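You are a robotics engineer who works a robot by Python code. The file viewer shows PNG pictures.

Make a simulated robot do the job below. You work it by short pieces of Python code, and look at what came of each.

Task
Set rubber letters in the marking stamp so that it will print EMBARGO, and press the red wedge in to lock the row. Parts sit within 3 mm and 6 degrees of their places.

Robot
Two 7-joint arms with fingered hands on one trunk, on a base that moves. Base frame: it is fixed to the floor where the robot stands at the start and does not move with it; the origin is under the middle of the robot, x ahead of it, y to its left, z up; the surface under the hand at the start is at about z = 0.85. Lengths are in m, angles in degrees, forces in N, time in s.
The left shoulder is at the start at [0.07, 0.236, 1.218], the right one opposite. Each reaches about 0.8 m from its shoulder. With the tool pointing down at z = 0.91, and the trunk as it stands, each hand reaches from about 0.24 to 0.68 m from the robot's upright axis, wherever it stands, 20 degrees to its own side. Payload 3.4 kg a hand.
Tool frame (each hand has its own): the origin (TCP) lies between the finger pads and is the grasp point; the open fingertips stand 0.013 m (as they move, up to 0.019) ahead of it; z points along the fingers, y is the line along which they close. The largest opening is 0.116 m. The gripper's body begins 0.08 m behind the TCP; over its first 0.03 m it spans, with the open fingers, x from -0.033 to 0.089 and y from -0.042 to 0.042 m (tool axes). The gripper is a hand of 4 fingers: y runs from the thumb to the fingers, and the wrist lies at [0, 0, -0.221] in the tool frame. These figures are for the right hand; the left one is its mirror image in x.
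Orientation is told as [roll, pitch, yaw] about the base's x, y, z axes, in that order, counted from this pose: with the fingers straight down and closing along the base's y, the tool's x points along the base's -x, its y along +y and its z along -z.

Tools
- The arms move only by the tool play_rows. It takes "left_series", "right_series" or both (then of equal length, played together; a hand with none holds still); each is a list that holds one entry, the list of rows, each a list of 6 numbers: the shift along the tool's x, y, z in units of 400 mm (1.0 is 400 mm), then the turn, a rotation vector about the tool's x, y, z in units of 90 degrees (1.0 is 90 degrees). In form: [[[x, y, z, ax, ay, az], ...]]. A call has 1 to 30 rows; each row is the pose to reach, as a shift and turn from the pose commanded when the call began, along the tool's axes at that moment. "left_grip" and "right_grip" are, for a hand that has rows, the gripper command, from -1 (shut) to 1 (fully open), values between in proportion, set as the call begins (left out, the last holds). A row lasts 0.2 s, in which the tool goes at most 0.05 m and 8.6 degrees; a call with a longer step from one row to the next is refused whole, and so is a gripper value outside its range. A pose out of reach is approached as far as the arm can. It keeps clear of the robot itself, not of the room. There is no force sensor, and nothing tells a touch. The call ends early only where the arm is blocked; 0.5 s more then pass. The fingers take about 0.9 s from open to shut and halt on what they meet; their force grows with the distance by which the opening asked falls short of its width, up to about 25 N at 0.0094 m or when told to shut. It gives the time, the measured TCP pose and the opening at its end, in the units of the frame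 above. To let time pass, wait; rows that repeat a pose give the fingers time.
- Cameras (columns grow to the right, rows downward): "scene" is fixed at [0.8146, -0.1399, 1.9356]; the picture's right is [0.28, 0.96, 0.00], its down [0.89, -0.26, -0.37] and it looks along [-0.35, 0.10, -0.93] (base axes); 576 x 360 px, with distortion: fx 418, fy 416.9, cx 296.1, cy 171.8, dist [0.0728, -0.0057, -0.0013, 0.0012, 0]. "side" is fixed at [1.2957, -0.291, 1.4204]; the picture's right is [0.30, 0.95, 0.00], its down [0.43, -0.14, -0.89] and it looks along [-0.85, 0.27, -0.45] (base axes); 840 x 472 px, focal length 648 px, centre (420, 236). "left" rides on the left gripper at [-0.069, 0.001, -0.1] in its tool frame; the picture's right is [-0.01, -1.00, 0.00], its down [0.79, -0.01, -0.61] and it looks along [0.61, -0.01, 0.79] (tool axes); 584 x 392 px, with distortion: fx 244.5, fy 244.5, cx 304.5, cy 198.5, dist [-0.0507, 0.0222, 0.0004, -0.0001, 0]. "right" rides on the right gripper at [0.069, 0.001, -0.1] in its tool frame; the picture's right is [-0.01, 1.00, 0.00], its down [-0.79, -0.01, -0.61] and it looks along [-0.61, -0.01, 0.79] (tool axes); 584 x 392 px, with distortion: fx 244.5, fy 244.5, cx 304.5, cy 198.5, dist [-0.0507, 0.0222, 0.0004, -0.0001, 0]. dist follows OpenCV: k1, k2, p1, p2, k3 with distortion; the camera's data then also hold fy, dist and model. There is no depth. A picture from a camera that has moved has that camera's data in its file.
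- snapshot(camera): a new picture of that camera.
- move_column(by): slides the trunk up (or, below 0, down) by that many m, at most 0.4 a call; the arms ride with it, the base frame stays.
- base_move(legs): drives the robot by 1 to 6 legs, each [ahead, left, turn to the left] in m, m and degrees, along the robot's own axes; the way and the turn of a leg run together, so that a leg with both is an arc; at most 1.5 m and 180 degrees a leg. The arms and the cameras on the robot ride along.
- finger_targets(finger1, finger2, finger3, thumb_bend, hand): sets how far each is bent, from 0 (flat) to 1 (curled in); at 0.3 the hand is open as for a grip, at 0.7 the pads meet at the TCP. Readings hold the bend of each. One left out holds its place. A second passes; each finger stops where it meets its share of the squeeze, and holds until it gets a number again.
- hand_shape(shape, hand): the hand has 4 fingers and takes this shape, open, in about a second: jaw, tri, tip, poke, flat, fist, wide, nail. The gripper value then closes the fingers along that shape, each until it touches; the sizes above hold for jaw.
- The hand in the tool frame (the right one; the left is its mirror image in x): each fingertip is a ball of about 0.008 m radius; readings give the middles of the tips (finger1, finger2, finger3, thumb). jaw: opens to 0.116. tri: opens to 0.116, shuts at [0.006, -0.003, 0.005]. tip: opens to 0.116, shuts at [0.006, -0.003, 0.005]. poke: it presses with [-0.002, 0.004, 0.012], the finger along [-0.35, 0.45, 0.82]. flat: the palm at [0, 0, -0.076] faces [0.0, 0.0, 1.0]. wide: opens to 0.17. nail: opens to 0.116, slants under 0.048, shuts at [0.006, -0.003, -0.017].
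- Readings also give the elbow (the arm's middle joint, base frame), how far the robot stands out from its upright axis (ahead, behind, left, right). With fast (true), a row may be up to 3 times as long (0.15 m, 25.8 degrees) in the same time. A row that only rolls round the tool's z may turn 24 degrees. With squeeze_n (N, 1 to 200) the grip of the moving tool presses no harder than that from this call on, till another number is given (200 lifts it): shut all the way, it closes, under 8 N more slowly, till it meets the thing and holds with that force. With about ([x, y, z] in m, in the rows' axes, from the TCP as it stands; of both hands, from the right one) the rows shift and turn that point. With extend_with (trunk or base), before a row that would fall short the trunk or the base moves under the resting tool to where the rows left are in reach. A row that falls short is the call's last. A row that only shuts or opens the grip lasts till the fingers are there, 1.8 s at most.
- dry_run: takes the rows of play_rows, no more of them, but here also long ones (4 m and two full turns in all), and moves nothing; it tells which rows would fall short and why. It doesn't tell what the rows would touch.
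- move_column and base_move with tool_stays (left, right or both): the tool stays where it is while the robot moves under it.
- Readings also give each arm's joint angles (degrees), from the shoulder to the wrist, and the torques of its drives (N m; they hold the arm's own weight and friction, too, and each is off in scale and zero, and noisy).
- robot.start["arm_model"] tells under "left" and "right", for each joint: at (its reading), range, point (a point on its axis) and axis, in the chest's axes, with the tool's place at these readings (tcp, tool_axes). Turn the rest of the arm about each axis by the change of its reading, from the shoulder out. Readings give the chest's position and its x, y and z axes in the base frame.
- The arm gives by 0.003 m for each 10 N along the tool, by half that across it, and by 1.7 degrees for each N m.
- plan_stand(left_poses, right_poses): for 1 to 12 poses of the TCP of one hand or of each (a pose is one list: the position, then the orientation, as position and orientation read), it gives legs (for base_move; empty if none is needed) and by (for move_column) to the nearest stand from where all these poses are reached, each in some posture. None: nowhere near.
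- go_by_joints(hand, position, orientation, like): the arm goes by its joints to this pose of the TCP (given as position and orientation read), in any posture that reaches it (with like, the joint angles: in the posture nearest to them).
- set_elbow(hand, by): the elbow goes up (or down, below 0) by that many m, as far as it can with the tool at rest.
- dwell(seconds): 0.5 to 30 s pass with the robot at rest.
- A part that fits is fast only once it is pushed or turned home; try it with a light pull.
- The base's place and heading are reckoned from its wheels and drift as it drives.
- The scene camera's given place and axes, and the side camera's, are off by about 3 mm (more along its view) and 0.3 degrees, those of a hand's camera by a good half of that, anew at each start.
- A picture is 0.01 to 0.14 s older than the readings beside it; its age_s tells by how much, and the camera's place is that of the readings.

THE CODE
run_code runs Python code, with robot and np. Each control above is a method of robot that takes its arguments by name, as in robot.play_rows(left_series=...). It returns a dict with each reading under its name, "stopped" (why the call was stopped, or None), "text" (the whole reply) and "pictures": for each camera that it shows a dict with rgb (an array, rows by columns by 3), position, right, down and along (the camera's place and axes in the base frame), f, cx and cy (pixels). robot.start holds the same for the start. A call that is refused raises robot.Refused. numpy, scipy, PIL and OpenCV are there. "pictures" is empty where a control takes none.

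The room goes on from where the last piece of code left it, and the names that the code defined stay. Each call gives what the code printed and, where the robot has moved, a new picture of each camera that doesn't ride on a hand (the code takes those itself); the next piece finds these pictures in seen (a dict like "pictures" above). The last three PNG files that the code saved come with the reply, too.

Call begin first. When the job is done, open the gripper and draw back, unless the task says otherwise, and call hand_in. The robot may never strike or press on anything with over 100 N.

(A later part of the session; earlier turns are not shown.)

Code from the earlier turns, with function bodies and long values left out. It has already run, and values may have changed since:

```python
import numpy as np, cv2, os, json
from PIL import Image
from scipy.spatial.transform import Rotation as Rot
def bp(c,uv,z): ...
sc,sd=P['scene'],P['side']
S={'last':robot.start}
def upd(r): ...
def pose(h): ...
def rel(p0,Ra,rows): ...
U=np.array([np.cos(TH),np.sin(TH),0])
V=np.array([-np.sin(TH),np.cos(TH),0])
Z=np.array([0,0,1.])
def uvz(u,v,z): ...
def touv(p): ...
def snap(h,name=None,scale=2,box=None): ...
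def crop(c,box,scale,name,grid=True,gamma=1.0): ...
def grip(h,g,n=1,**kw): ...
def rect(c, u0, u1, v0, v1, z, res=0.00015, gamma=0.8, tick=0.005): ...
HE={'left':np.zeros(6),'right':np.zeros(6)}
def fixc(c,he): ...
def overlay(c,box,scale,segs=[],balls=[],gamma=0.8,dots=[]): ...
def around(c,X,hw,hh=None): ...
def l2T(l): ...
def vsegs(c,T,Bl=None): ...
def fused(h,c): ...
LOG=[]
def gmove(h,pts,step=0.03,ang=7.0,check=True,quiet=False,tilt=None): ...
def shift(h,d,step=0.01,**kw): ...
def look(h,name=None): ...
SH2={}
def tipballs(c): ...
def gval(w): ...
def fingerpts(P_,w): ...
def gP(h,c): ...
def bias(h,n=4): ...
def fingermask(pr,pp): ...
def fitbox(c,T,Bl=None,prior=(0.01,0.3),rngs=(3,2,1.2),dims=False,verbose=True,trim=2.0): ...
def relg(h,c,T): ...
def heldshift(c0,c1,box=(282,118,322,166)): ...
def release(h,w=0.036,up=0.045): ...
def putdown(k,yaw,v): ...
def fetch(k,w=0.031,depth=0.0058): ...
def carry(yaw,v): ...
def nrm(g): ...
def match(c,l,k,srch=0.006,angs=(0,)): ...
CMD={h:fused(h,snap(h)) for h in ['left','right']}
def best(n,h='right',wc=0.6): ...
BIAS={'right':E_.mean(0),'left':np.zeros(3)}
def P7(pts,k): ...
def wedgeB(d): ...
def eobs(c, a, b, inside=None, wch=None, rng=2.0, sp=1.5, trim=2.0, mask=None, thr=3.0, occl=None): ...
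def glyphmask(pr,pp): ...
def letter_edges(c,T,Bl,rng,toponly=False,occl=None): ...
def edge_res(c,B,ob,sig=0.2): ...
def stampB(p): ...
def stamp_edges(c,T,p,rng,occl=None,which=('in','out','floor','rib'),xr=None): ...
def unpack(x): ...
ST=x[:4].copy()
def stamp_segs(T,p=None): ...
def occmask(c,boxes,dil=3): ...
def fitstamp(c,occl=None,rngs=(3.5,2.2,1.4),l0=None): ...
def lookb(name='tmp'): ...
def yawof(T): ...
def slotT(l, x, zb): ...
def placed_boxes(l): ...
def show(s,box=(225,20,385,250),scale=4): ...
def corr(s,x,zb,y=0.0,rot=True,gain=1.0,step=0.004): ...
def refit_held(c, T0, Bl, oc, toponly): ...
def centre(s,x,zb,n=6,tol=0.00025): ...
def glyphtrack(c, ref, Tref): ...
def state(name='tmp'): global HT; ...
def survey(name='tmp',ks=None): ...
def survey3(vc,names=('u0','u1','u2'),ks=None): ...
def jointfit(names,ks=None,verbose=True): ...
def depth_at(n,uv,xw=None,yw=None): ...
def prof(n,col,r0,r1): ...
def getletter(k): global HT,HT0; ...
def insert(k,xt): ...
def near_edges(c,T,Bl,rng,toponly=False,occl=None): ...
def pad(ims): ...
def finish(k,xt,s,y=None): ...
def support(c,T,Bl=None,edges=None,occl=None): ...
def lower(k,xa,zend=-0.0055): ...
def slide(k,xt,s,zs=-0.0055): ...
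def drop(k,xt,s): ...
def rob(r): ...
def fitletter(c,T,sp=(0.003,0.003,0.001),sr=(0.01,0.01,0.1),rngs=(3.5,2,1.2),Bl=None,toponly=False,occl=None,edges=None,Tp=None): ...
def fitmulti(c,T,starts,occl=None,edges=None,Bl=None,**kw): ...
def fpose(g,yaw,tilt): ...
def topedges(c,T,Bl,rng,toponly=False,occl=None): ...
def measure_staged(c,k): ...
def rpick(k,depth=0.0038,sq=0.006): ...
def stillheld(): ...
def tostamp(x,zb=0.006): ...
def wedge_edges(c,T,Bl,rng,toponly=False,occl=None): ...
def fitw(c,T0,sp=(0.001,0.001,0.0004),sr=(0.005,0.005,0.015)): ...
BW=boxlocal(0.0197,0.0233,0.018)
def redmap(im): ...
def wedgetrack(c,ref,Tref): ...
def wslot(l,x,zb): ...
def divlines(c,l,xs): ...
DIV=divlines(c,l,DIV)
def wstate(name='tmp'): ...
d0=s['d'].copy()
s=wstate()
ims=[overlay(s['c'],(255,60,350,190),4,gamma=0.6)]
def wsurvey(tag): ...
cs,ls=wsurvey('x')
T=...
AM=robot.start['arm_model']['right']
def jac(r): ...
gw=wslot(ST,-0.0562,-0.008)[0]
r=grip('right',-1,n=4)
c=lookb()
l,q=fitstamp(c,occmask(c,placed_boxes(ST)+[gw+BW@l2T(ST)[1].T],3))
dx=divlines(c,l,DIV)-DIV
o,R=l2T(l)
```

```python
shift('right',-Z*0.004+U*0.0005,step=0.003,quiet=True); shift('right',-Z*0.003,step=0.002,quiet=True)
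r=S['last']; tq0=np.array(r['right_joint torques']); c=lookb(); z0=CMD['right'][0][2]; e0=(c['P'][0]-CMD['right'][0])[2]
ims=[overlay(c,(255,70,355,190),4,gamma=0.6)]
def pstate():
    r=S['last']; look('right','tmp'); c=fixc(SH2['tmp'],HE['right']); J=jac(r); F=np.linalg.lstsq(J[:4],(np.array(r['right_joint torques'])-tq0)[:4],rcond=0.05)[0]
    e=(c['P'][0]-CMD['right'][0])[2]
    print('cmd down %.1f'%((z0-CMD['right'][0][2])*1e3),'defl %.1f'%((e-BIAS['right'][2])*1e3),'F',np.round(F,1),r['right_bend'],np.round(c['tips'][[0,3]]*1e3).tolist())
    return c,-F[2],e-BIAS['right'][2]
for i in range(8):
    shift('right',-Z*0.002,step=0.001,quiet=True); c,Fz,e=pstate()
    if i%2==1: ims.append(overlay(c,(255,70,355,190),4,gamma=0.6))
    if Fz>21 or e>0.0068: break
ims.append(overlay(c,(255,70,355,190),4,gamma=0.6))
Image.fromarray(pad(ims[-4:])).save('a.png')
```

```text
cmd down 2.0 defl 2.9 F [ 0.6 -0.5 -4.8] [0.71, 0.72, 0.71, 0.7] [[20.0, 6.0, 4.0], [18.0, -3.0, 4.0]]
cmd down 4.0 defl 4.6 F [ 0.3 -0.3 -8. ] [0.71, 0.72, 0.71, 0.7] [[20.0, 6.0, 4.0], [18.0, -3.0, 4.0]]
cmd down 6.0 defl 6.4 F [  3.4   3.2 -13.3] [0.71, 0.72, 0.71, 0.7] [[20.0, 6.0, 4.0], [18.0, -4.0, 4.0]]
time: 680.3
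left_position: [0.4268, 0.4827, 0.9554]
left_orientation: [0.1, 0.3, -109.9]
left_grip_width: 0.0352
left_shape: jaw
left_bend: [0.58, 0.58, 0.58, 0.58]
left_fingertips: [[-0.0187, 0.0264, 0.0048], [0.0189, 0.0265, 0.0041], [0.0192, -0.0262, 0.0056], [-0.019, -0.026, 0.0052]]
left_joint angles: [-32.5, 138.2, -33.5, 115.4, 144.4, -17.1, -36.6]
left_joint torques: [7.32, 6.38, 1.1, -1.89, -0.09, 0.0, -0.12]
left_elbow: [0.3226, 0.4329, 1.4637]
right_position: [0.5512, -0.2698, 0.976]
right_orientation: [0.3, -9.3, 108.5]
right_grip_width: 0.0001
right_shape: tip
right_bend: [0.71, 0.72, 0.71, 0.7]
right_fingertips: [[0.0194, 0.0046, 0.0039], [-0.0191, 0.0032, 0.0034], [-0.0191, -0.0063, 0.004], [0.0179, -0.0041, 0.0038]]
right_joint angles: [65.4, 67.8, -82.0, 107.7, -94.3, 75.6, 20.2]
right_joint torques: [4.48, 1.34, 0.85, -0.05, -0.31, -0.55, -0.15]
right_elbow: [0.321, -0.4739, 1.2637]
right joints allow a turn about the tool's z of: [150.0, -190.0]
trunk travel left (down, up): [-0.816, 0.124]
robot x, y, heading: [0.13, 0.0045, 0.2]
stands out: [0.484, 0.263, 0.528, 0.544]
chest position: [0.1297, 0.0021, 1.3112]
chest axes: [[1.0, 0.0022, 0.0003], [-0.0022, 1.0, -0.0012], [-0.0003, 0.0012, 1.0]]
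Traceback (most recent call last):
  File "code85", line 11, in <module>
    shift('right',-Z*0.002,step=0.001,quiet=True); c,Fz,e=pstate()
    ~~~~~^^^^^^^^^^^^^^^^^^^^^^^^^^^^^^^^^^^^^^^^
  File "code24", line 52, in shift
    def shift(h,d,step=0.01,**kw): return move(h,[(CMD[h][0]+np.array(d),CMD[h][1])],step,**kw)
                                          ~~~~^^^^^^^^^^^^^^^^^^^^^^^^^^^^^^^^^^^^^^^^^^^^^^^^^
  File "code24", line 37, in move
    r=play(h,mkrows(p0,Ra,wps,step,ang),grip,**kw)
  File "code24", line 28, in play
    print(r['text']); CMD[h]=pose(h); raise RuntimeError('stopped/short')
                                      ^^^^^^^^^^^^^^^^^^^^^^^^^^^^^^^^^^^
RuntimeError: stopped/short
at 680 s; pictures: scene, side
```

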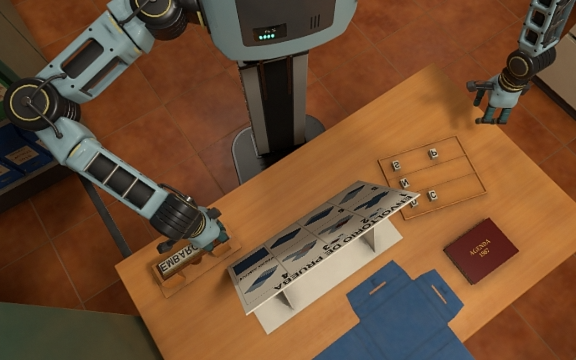

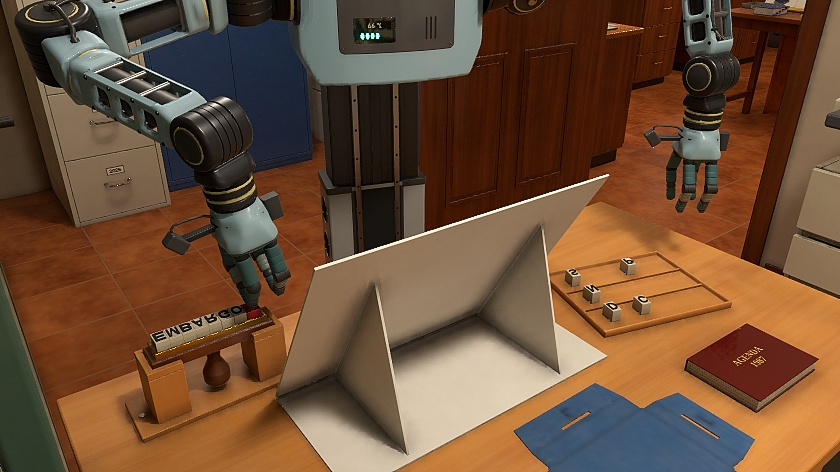

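```python
pc,Rc=SH2['tmp']['cmd']; CMD['right']=(pc-Z*0.002,Rc)
def play(h,rows,grip=None,**kw):
    r=None
    while rows:
        p0,Ra=CMD[h]
        ch,rows=rows[:30],rows[30:]
        a={h+'_series':[rel(p0,Ra,ch)]}
        if grip is not None: a[h+'_grip']=float(grip)
        r=upd(robot.play_rows(**a,**kw))
        CMD[h]=(ch[-1][0].copy(),ch[-1][1].copy())
        if r.get('stopped') or np.linalg.norm(pose(h)[0]-CMD[h][0])>0.018:
            print(r['text']); CMD[h]=pose(h); raise RuntimeError('stopped/short')
    p,R=pose(h); LOG.append((h,p-CMD[h][0],Rot.from_matrix(R@CMD[h][1].T).as_rotvec(degrees=True)))
    return r
c,Fz,e=pstate(); ims=[ims[0],overlay(c,(255,70,355,190),4,gamma=0.6)]
l,q=fitstamp(c,occmask(c,placed_boxes(ST)+[gw+BW@l2T(ST)[1].T],3)); o,R=l2T(l); print('tip mid in stamp frame',(R.T@(gP('right',c)-o))*1e3,(divlines(c,l,DIV)-DIV)*1e3)
cs_=robot.snapshot(camera='side')['pictures']['side']
Image.fromarray(pad(ims+[crop(cs_,(220,280,290,340),8,None,gamma=0.7)])).save('a.png')
```

```text
cmd down 8.0 defl 7.9 F [  2.7   1.3 -15.8] [0.71, 0.72, 0.71, 0.7] [[19.0, 5.0, 4.0], [18.0, -4.0, 4.0]]
tip mid in stamp frame [-57.89     0.5424  19.2614] [ nan -0.3 -0.2]
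at 680 s; pictures: a.png
```

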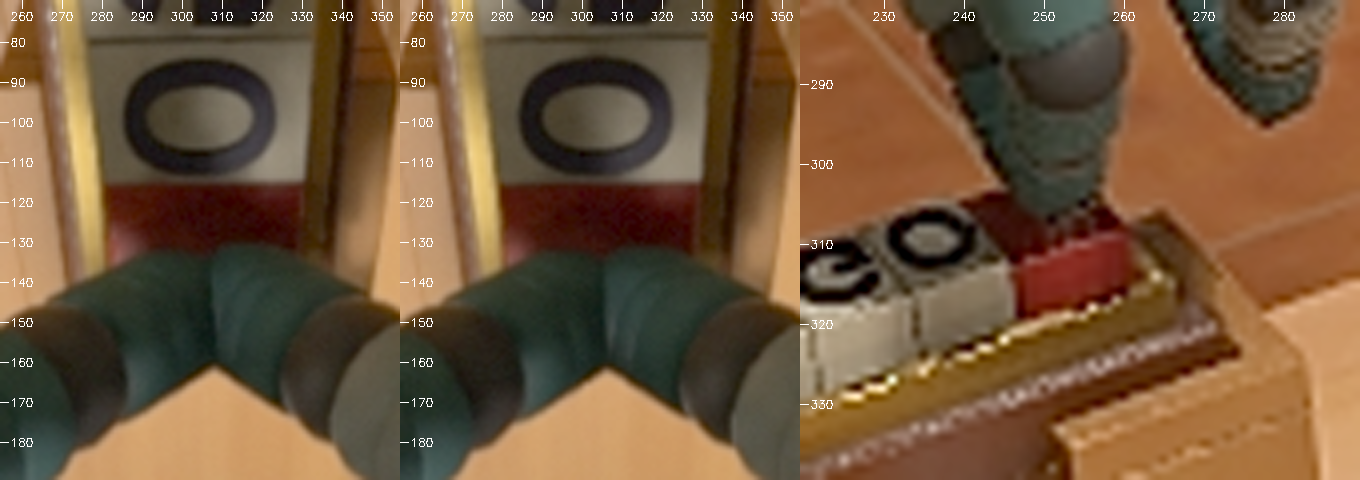

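```python
for i in range(3):
    shift('right',-Z*0.002,step=0.001,quiet=True); c,Fz,e=pstate()
    if Fz>26: break
upd(robot.dwell(seconds=1.0)); c,Fz,e=pstate(); ims=[overlay(c,(255,70,355,190),4,gamma=0.6)]
shift('right',Z*(z0+0.012-CMD['right'][0][2]),step=0.003)
shift('right',Z*0.01,step=0.005,quiet=True)
cs2,ls2=wsurvey('y')
for c,l in zip(cs2,ls2):
    T=wslot(l,-0.056,-0.008); ims.append(overlay(c,around(c,T[0],45,60),4,vsegs(c,T,BW),gamma=0.6))
Image.fromarray(pad(ims)).save('a.png')
Image.fromarray(np.vstack([overlay(c,around(c,wslot(l,-0.056,-0.008)[0]-V*0.02,75,35),8,gamma=0.6) for c,l in [(cs[2],ls[2]),(cs2[2],ls2[2])]])).save('b.png')
```

```text
cmd down 10.0 defl 9.6 F [ -1.4   1.3 -17.6] [0.71, 0.72, 0.71, 0.7] [[19.0, 5.0, 4.0], [18.0, -4.0, 4.0]]
cmd down 12.0 defl 11.1 F [  4.3   5.  -24. ] [0.71, 0.72, 0.71, 0.7] [[19.0, 5.0, 4.0], [18.0, -4.0, 4.0]]
cmd down 14.0 defl 12.9 F [  4.3   4.4 -30.4] [0.71, 0.72, 0.71, 0.7] [[19.0, 5.0, 4.0], [18.0, -4.0, 4.0]]
cmd down 14.0 defl 12.8 F [  3.1   2.9 -29. ] [0.71, 0.72, 0.71, 0.7] [[19.0, 5.0, 4.0], [18.0, -4.0, 4.0]]
right g [ 434.5 -453.4  979.9] err [-0.7  2.4 -0.4] rot [-0.1  0.3 -0.3] w 0.0001 q [66.0, 68.8, -80.8, 109.1, -93.0, 76.9, 20.4]
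at 697 s; pictures: scene, side, a.png, b.png
```

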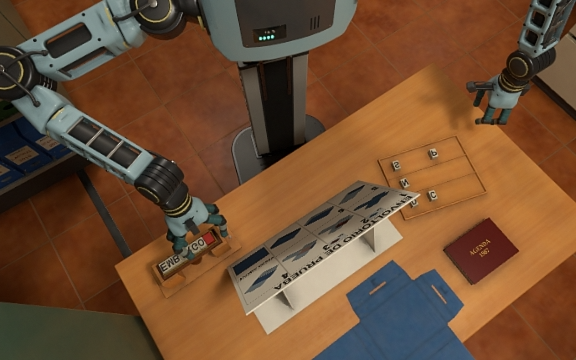

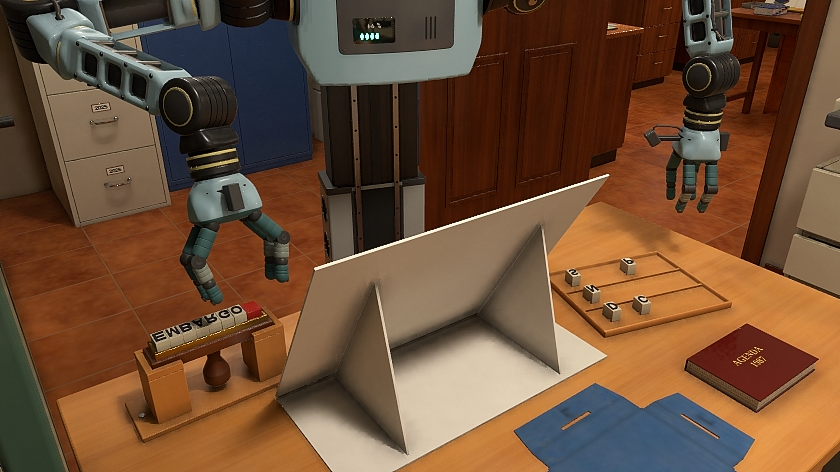

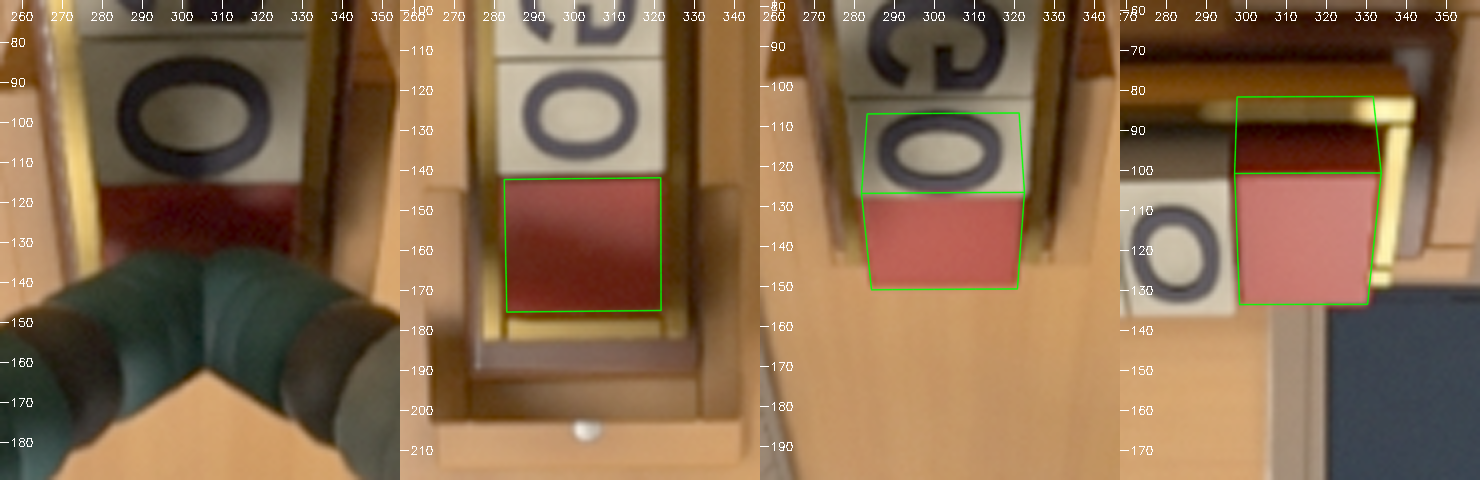

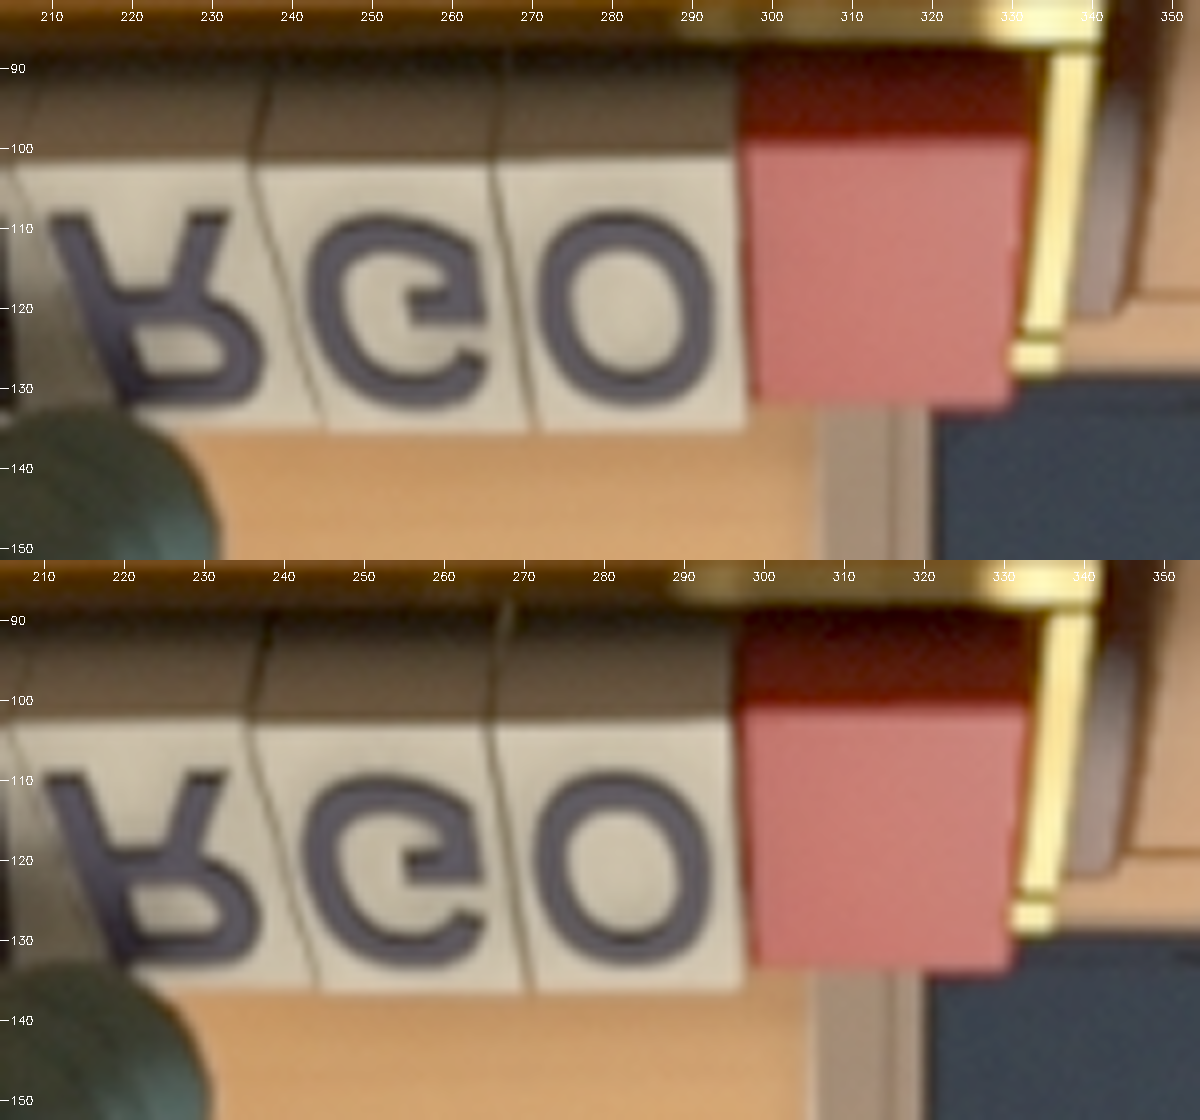

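```python
gmove('right',[(uvz(0.433,-0.455,1.0),108.9)],tilt=-10,quiet=True)
grip('right',gval(0.034),n=3)
gt=gw-Z*0.0018
gmove('right',[(gt+Z*0.012-BIAS['right'],108.9)],tilt=-10,step=0.008,quiet=True)
def tipinstamp():
    c=lookb(); l,q=fitstamp(c,occmask(c,placed_boxes(ST)+[gw+BW@l2T(ST)[1].T],3)); o,R=l2T(l); X=R.T@(gP('right',c)-o); X[0]-=np.nanmean((divlines(c,l,DIV)-DIV)[1:]); print('tip',np.round(X*1e3,2),q); return c,X,R
c,X,R=tipinstamp()
shift('right',R@(np.array([-0.0565,0,0.0085])-X),step=0.004,quiet=True)
c,X,R=tipinstamp()
if abs(X[1])>0.0005 or abs(X[2]-0.0085)>0.0006: shift('right',R@(np.array([-0.0565,0,0.0085])-X)*0.7,quiet=True); c,X,R=tipinstamp()
ims=[overlay(c,(255,70,355,190),4,gamma=0.6)]
r=grip('right',gval(0.0233-0.005),n=5,squeeze_n=4); print(r['right_bend'],r['right_grip_width'])
c,X,R=tipinstamp(); ims.append(overlay(c,(255,70,355,190),4,gamma=0.6)); tq0=np.array(S['last']['right_joint torques']); z0=CMD['right'][0][2]
for i in range(2):
    shift('right',Z*0.002,step=0.001,quiet=True); pstate(); c,X,R=tipinstamp(); ims.append(overlay(c,(255,70,355,190),4,gamma=0.6))
Image.fromarray(pad(ims)).save('a.png')
```

```text
tip [-57.06   0.57  21.09] (125, 0.08)
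tip [-57.12  -0.39   8.42] (108, 0.08)
[0.63, 0.65, 0.66, 0.63] 0.0214
tip [-56.93   0.04   8.32] (69, 0.07)
cmd down -2.0 defl -1.4 F [-3.  -2.2  5.2] [0.63, 0.67, 0.68, 0.63] [[19.0, 18.0, 4.0], [18.0, -17.0, 5.0]]
tip [-56.85   0.12   8.63] (63, 0.08)
cmd down -4.0 defl 0.4 F [-2.7 -1.3  5. ] [0.63, 0.67, 0.68, 0.63] [[19.0, 18.0, 4.0], [18.0, -17.0, 5.0]]
tip [-56.91   0.09   9.34] (95, 0.08)
at 708 s; pictures: scene, side, a.png
```

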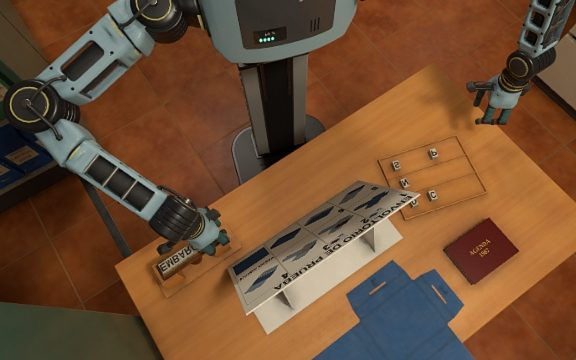

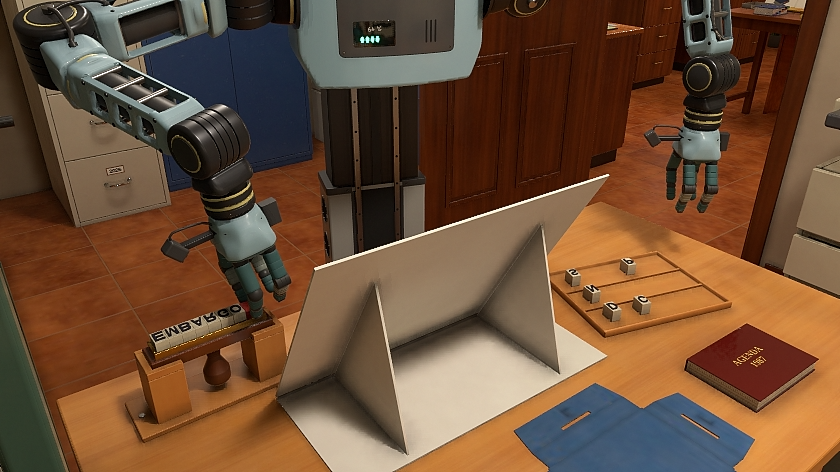

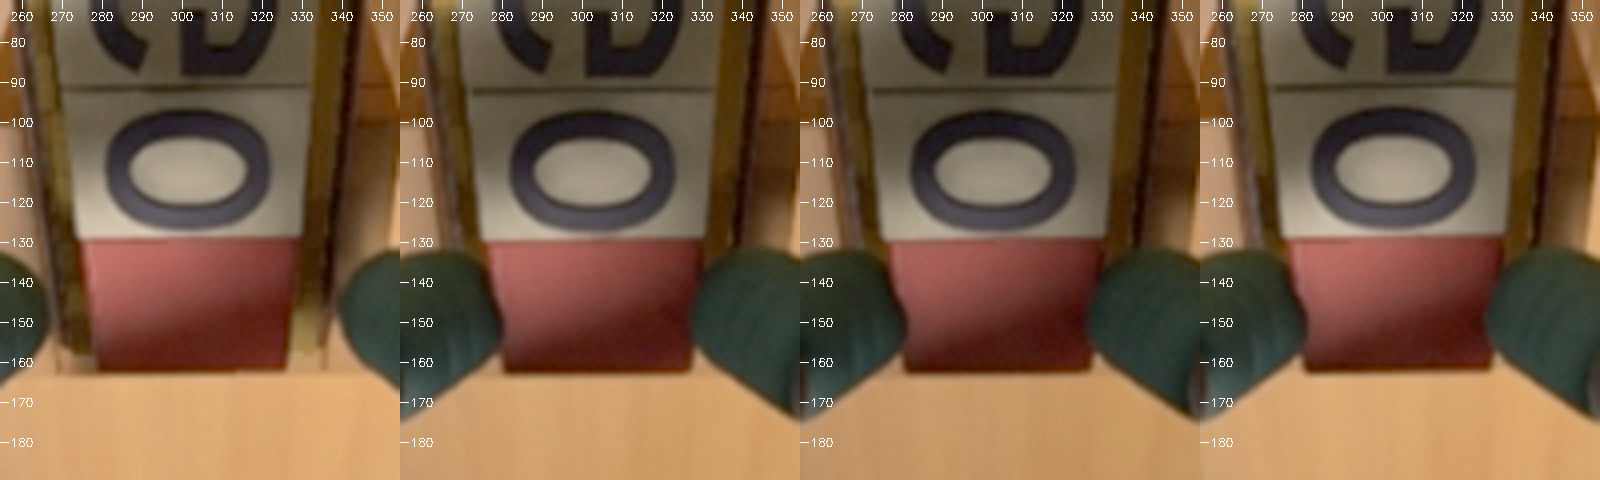

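```python
shift('right',-Z*0.0042,step=0.001,quiet=True)
grip('right',gval(0.04),n=5,squeeze_n=200)
shift('right',Z*0.03,step=0.008,quiet=True)
grip('right',1,n=4)
gmove('right',[(uvz(0.433,-0.51,1.0),108.9)],tilt=35,quiet=True); c=lookb('fin0')
l,q=fitstamp(c,occmask(c,placed_boxes(ST)+[gw+BW@l2T(ST)[1].T],3)); print(touv((l-ST)[:3])*1e3,(l-ST)[3],q)
im=rect(c,0.411,0.456,-0.590,-0.425,l[2]+0.012,0.00013,gamma=0.65,tick=1)
gmove('right',[(uvz(0.40,-0.51,1.0),60)],tilt=0,quiet=True)
gmove('right',[(uvz(0.385,-0.51,0.99),18.9)],tilt=-25,quiet=True); c2=lookb('fin1')
Image.fromarray(np.vstack([im,im[:,::-1]])).save('a.png')
Image.fromarray(overlay(c2,around(c2,l2T(ST)[0],160,60),4,gamma=0.6)).save('b.png')
```

```text
[-0.3937  0.0066  0.4712] 0.07290867286204161 (155, 0.1)
at 721 s; pictures: scene, side, a.png, b.png
```

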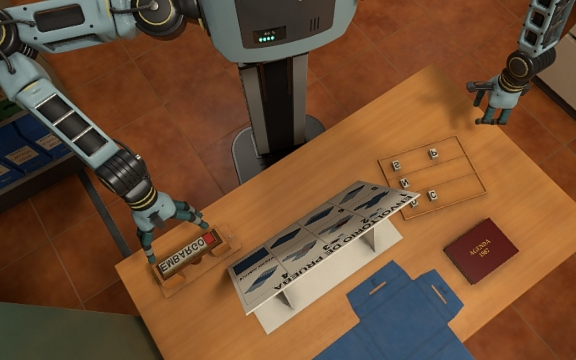

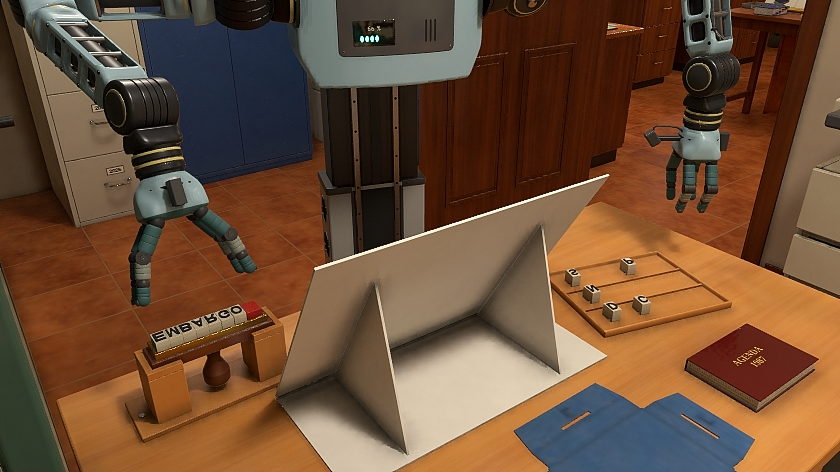

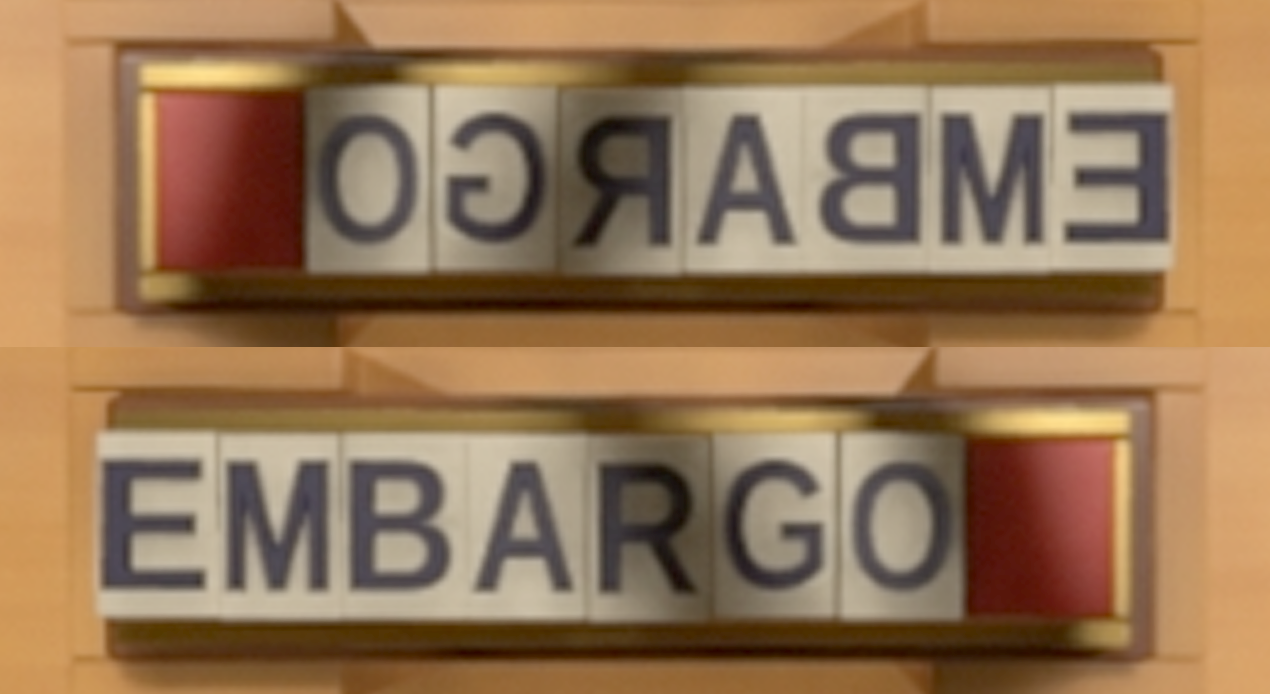

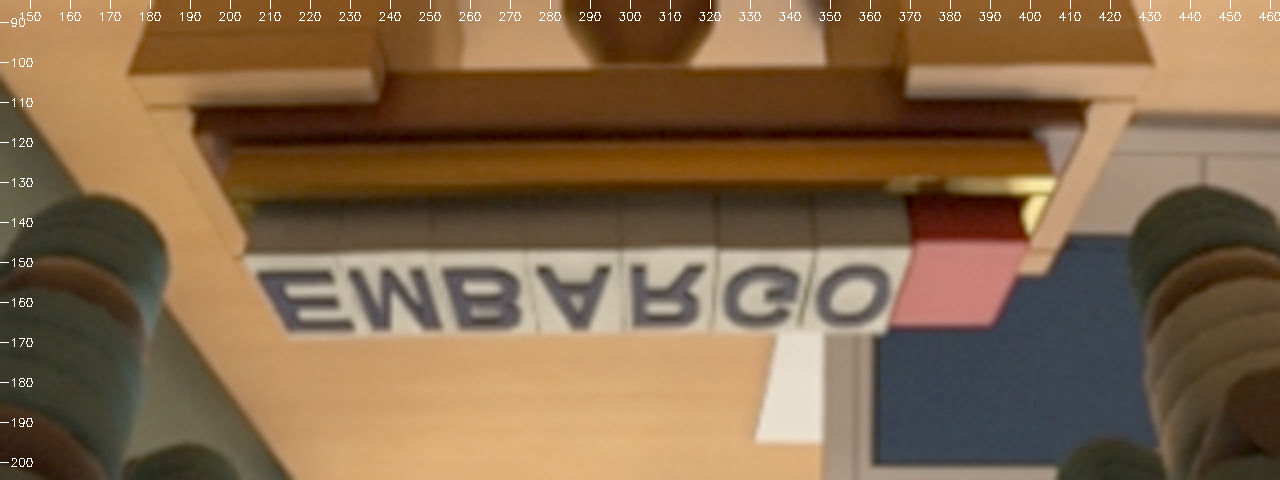

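```python
gmove('right',[(uvz(0.37,-0.52,1.12),40)],tilt=0)
CMD['left']=fused('left',snap('left'))
shift('left',Z*0.08,step=0.02,quiet=True); r=grip('left',1,n=4)
print(r['left_position'],r['left_grip_width'],r['right_position'],r['right_grip_width'])
n=robot.snapshot(camera='side')['pictures']['side']
Image.fromarray(np.vstack([np.hstack([crop(k,(110,285,300,450),3,None,grid=False),crop(k,(540,225,780,390),3,None,grid=False)]) for k in (sd,n)])).save('a.png')
for nm,a,b in [('placard base corner',(602,353),(606,356))]: print(nm,np.linalg.norm(bp(sd,a,0.853)-bp(sd,b,0.853)))
```

```text
right g [ 370. -520. 1120.] err [-2.   0.5  0.7] rot [ 0.1 -0.2  0.1] w 0.1157 q [69.6, 82.6, -60.9, 116.8, -88.4, 98.8, 83.7]
[0.4285, 0.4799, 1.0358] 0.1157 [0.5311, -0.3601, 1.1258] 0.1157
placard base corner 0.007938260186090378
at 726 s; pictures: scene, side, a.png
```

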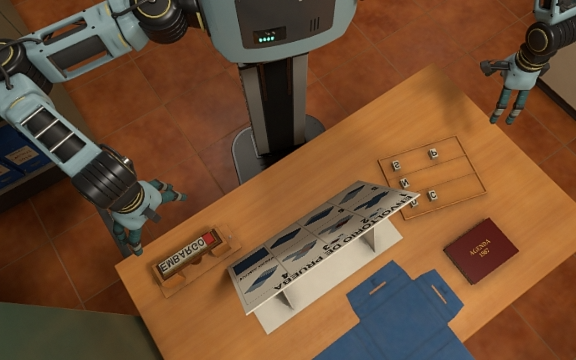

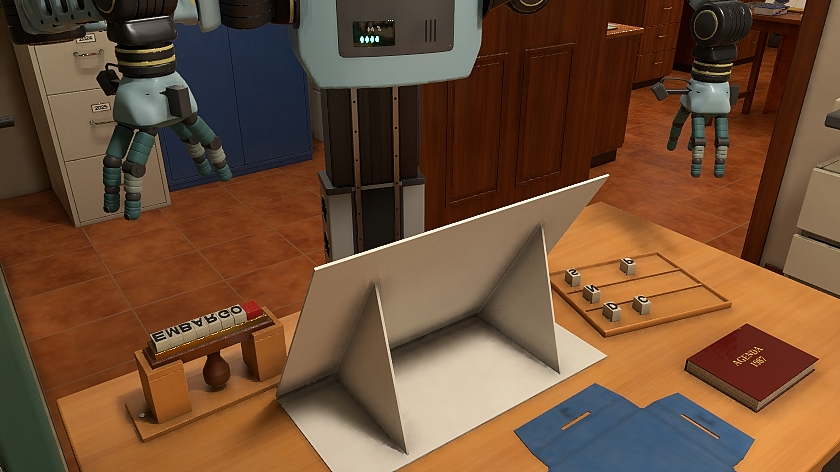

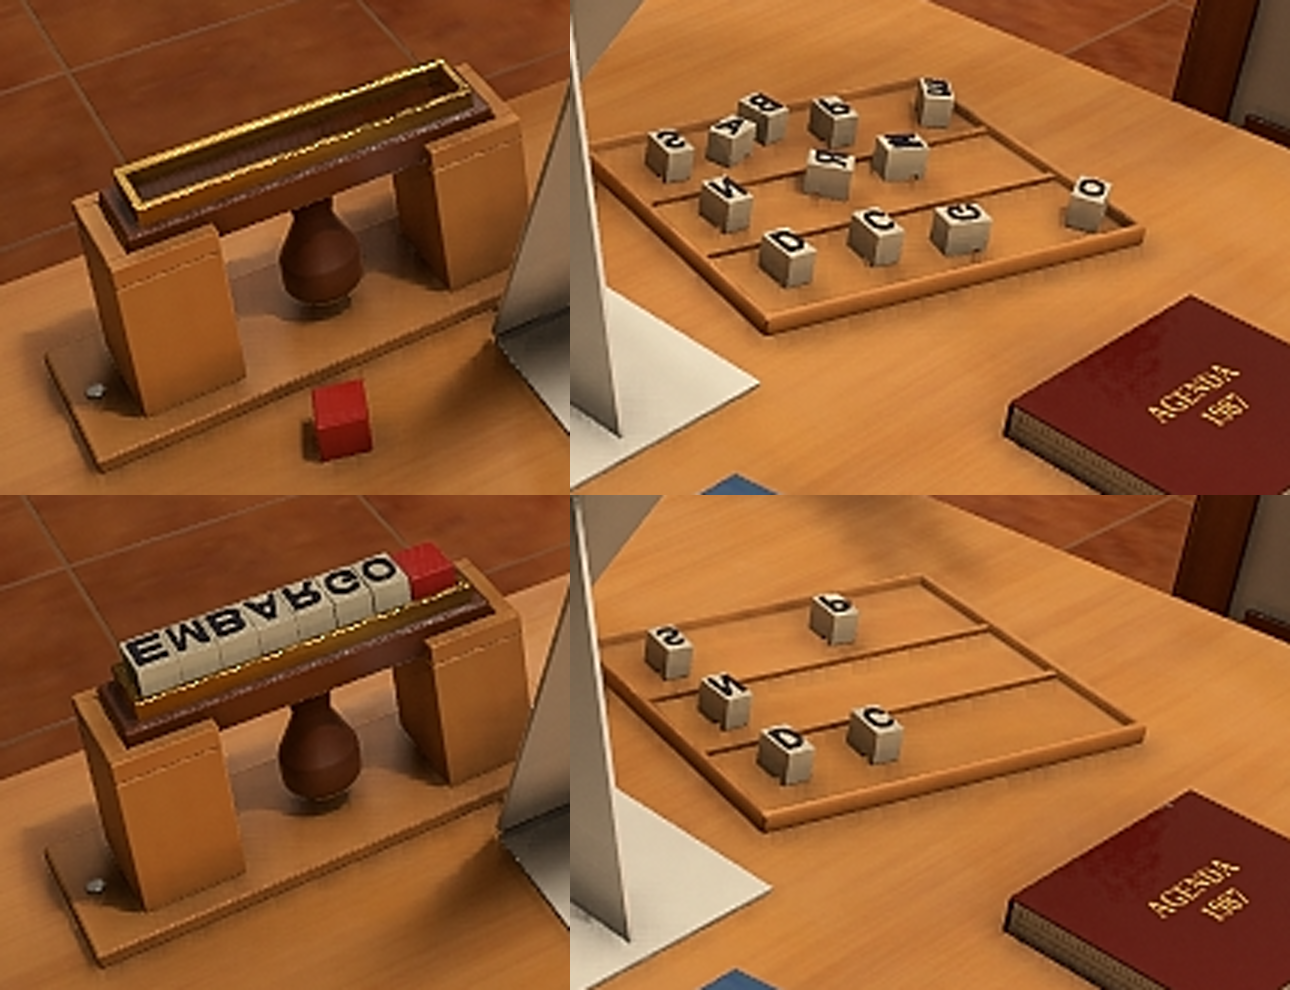

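Request:
hand_in()

```text
Handed in.
```

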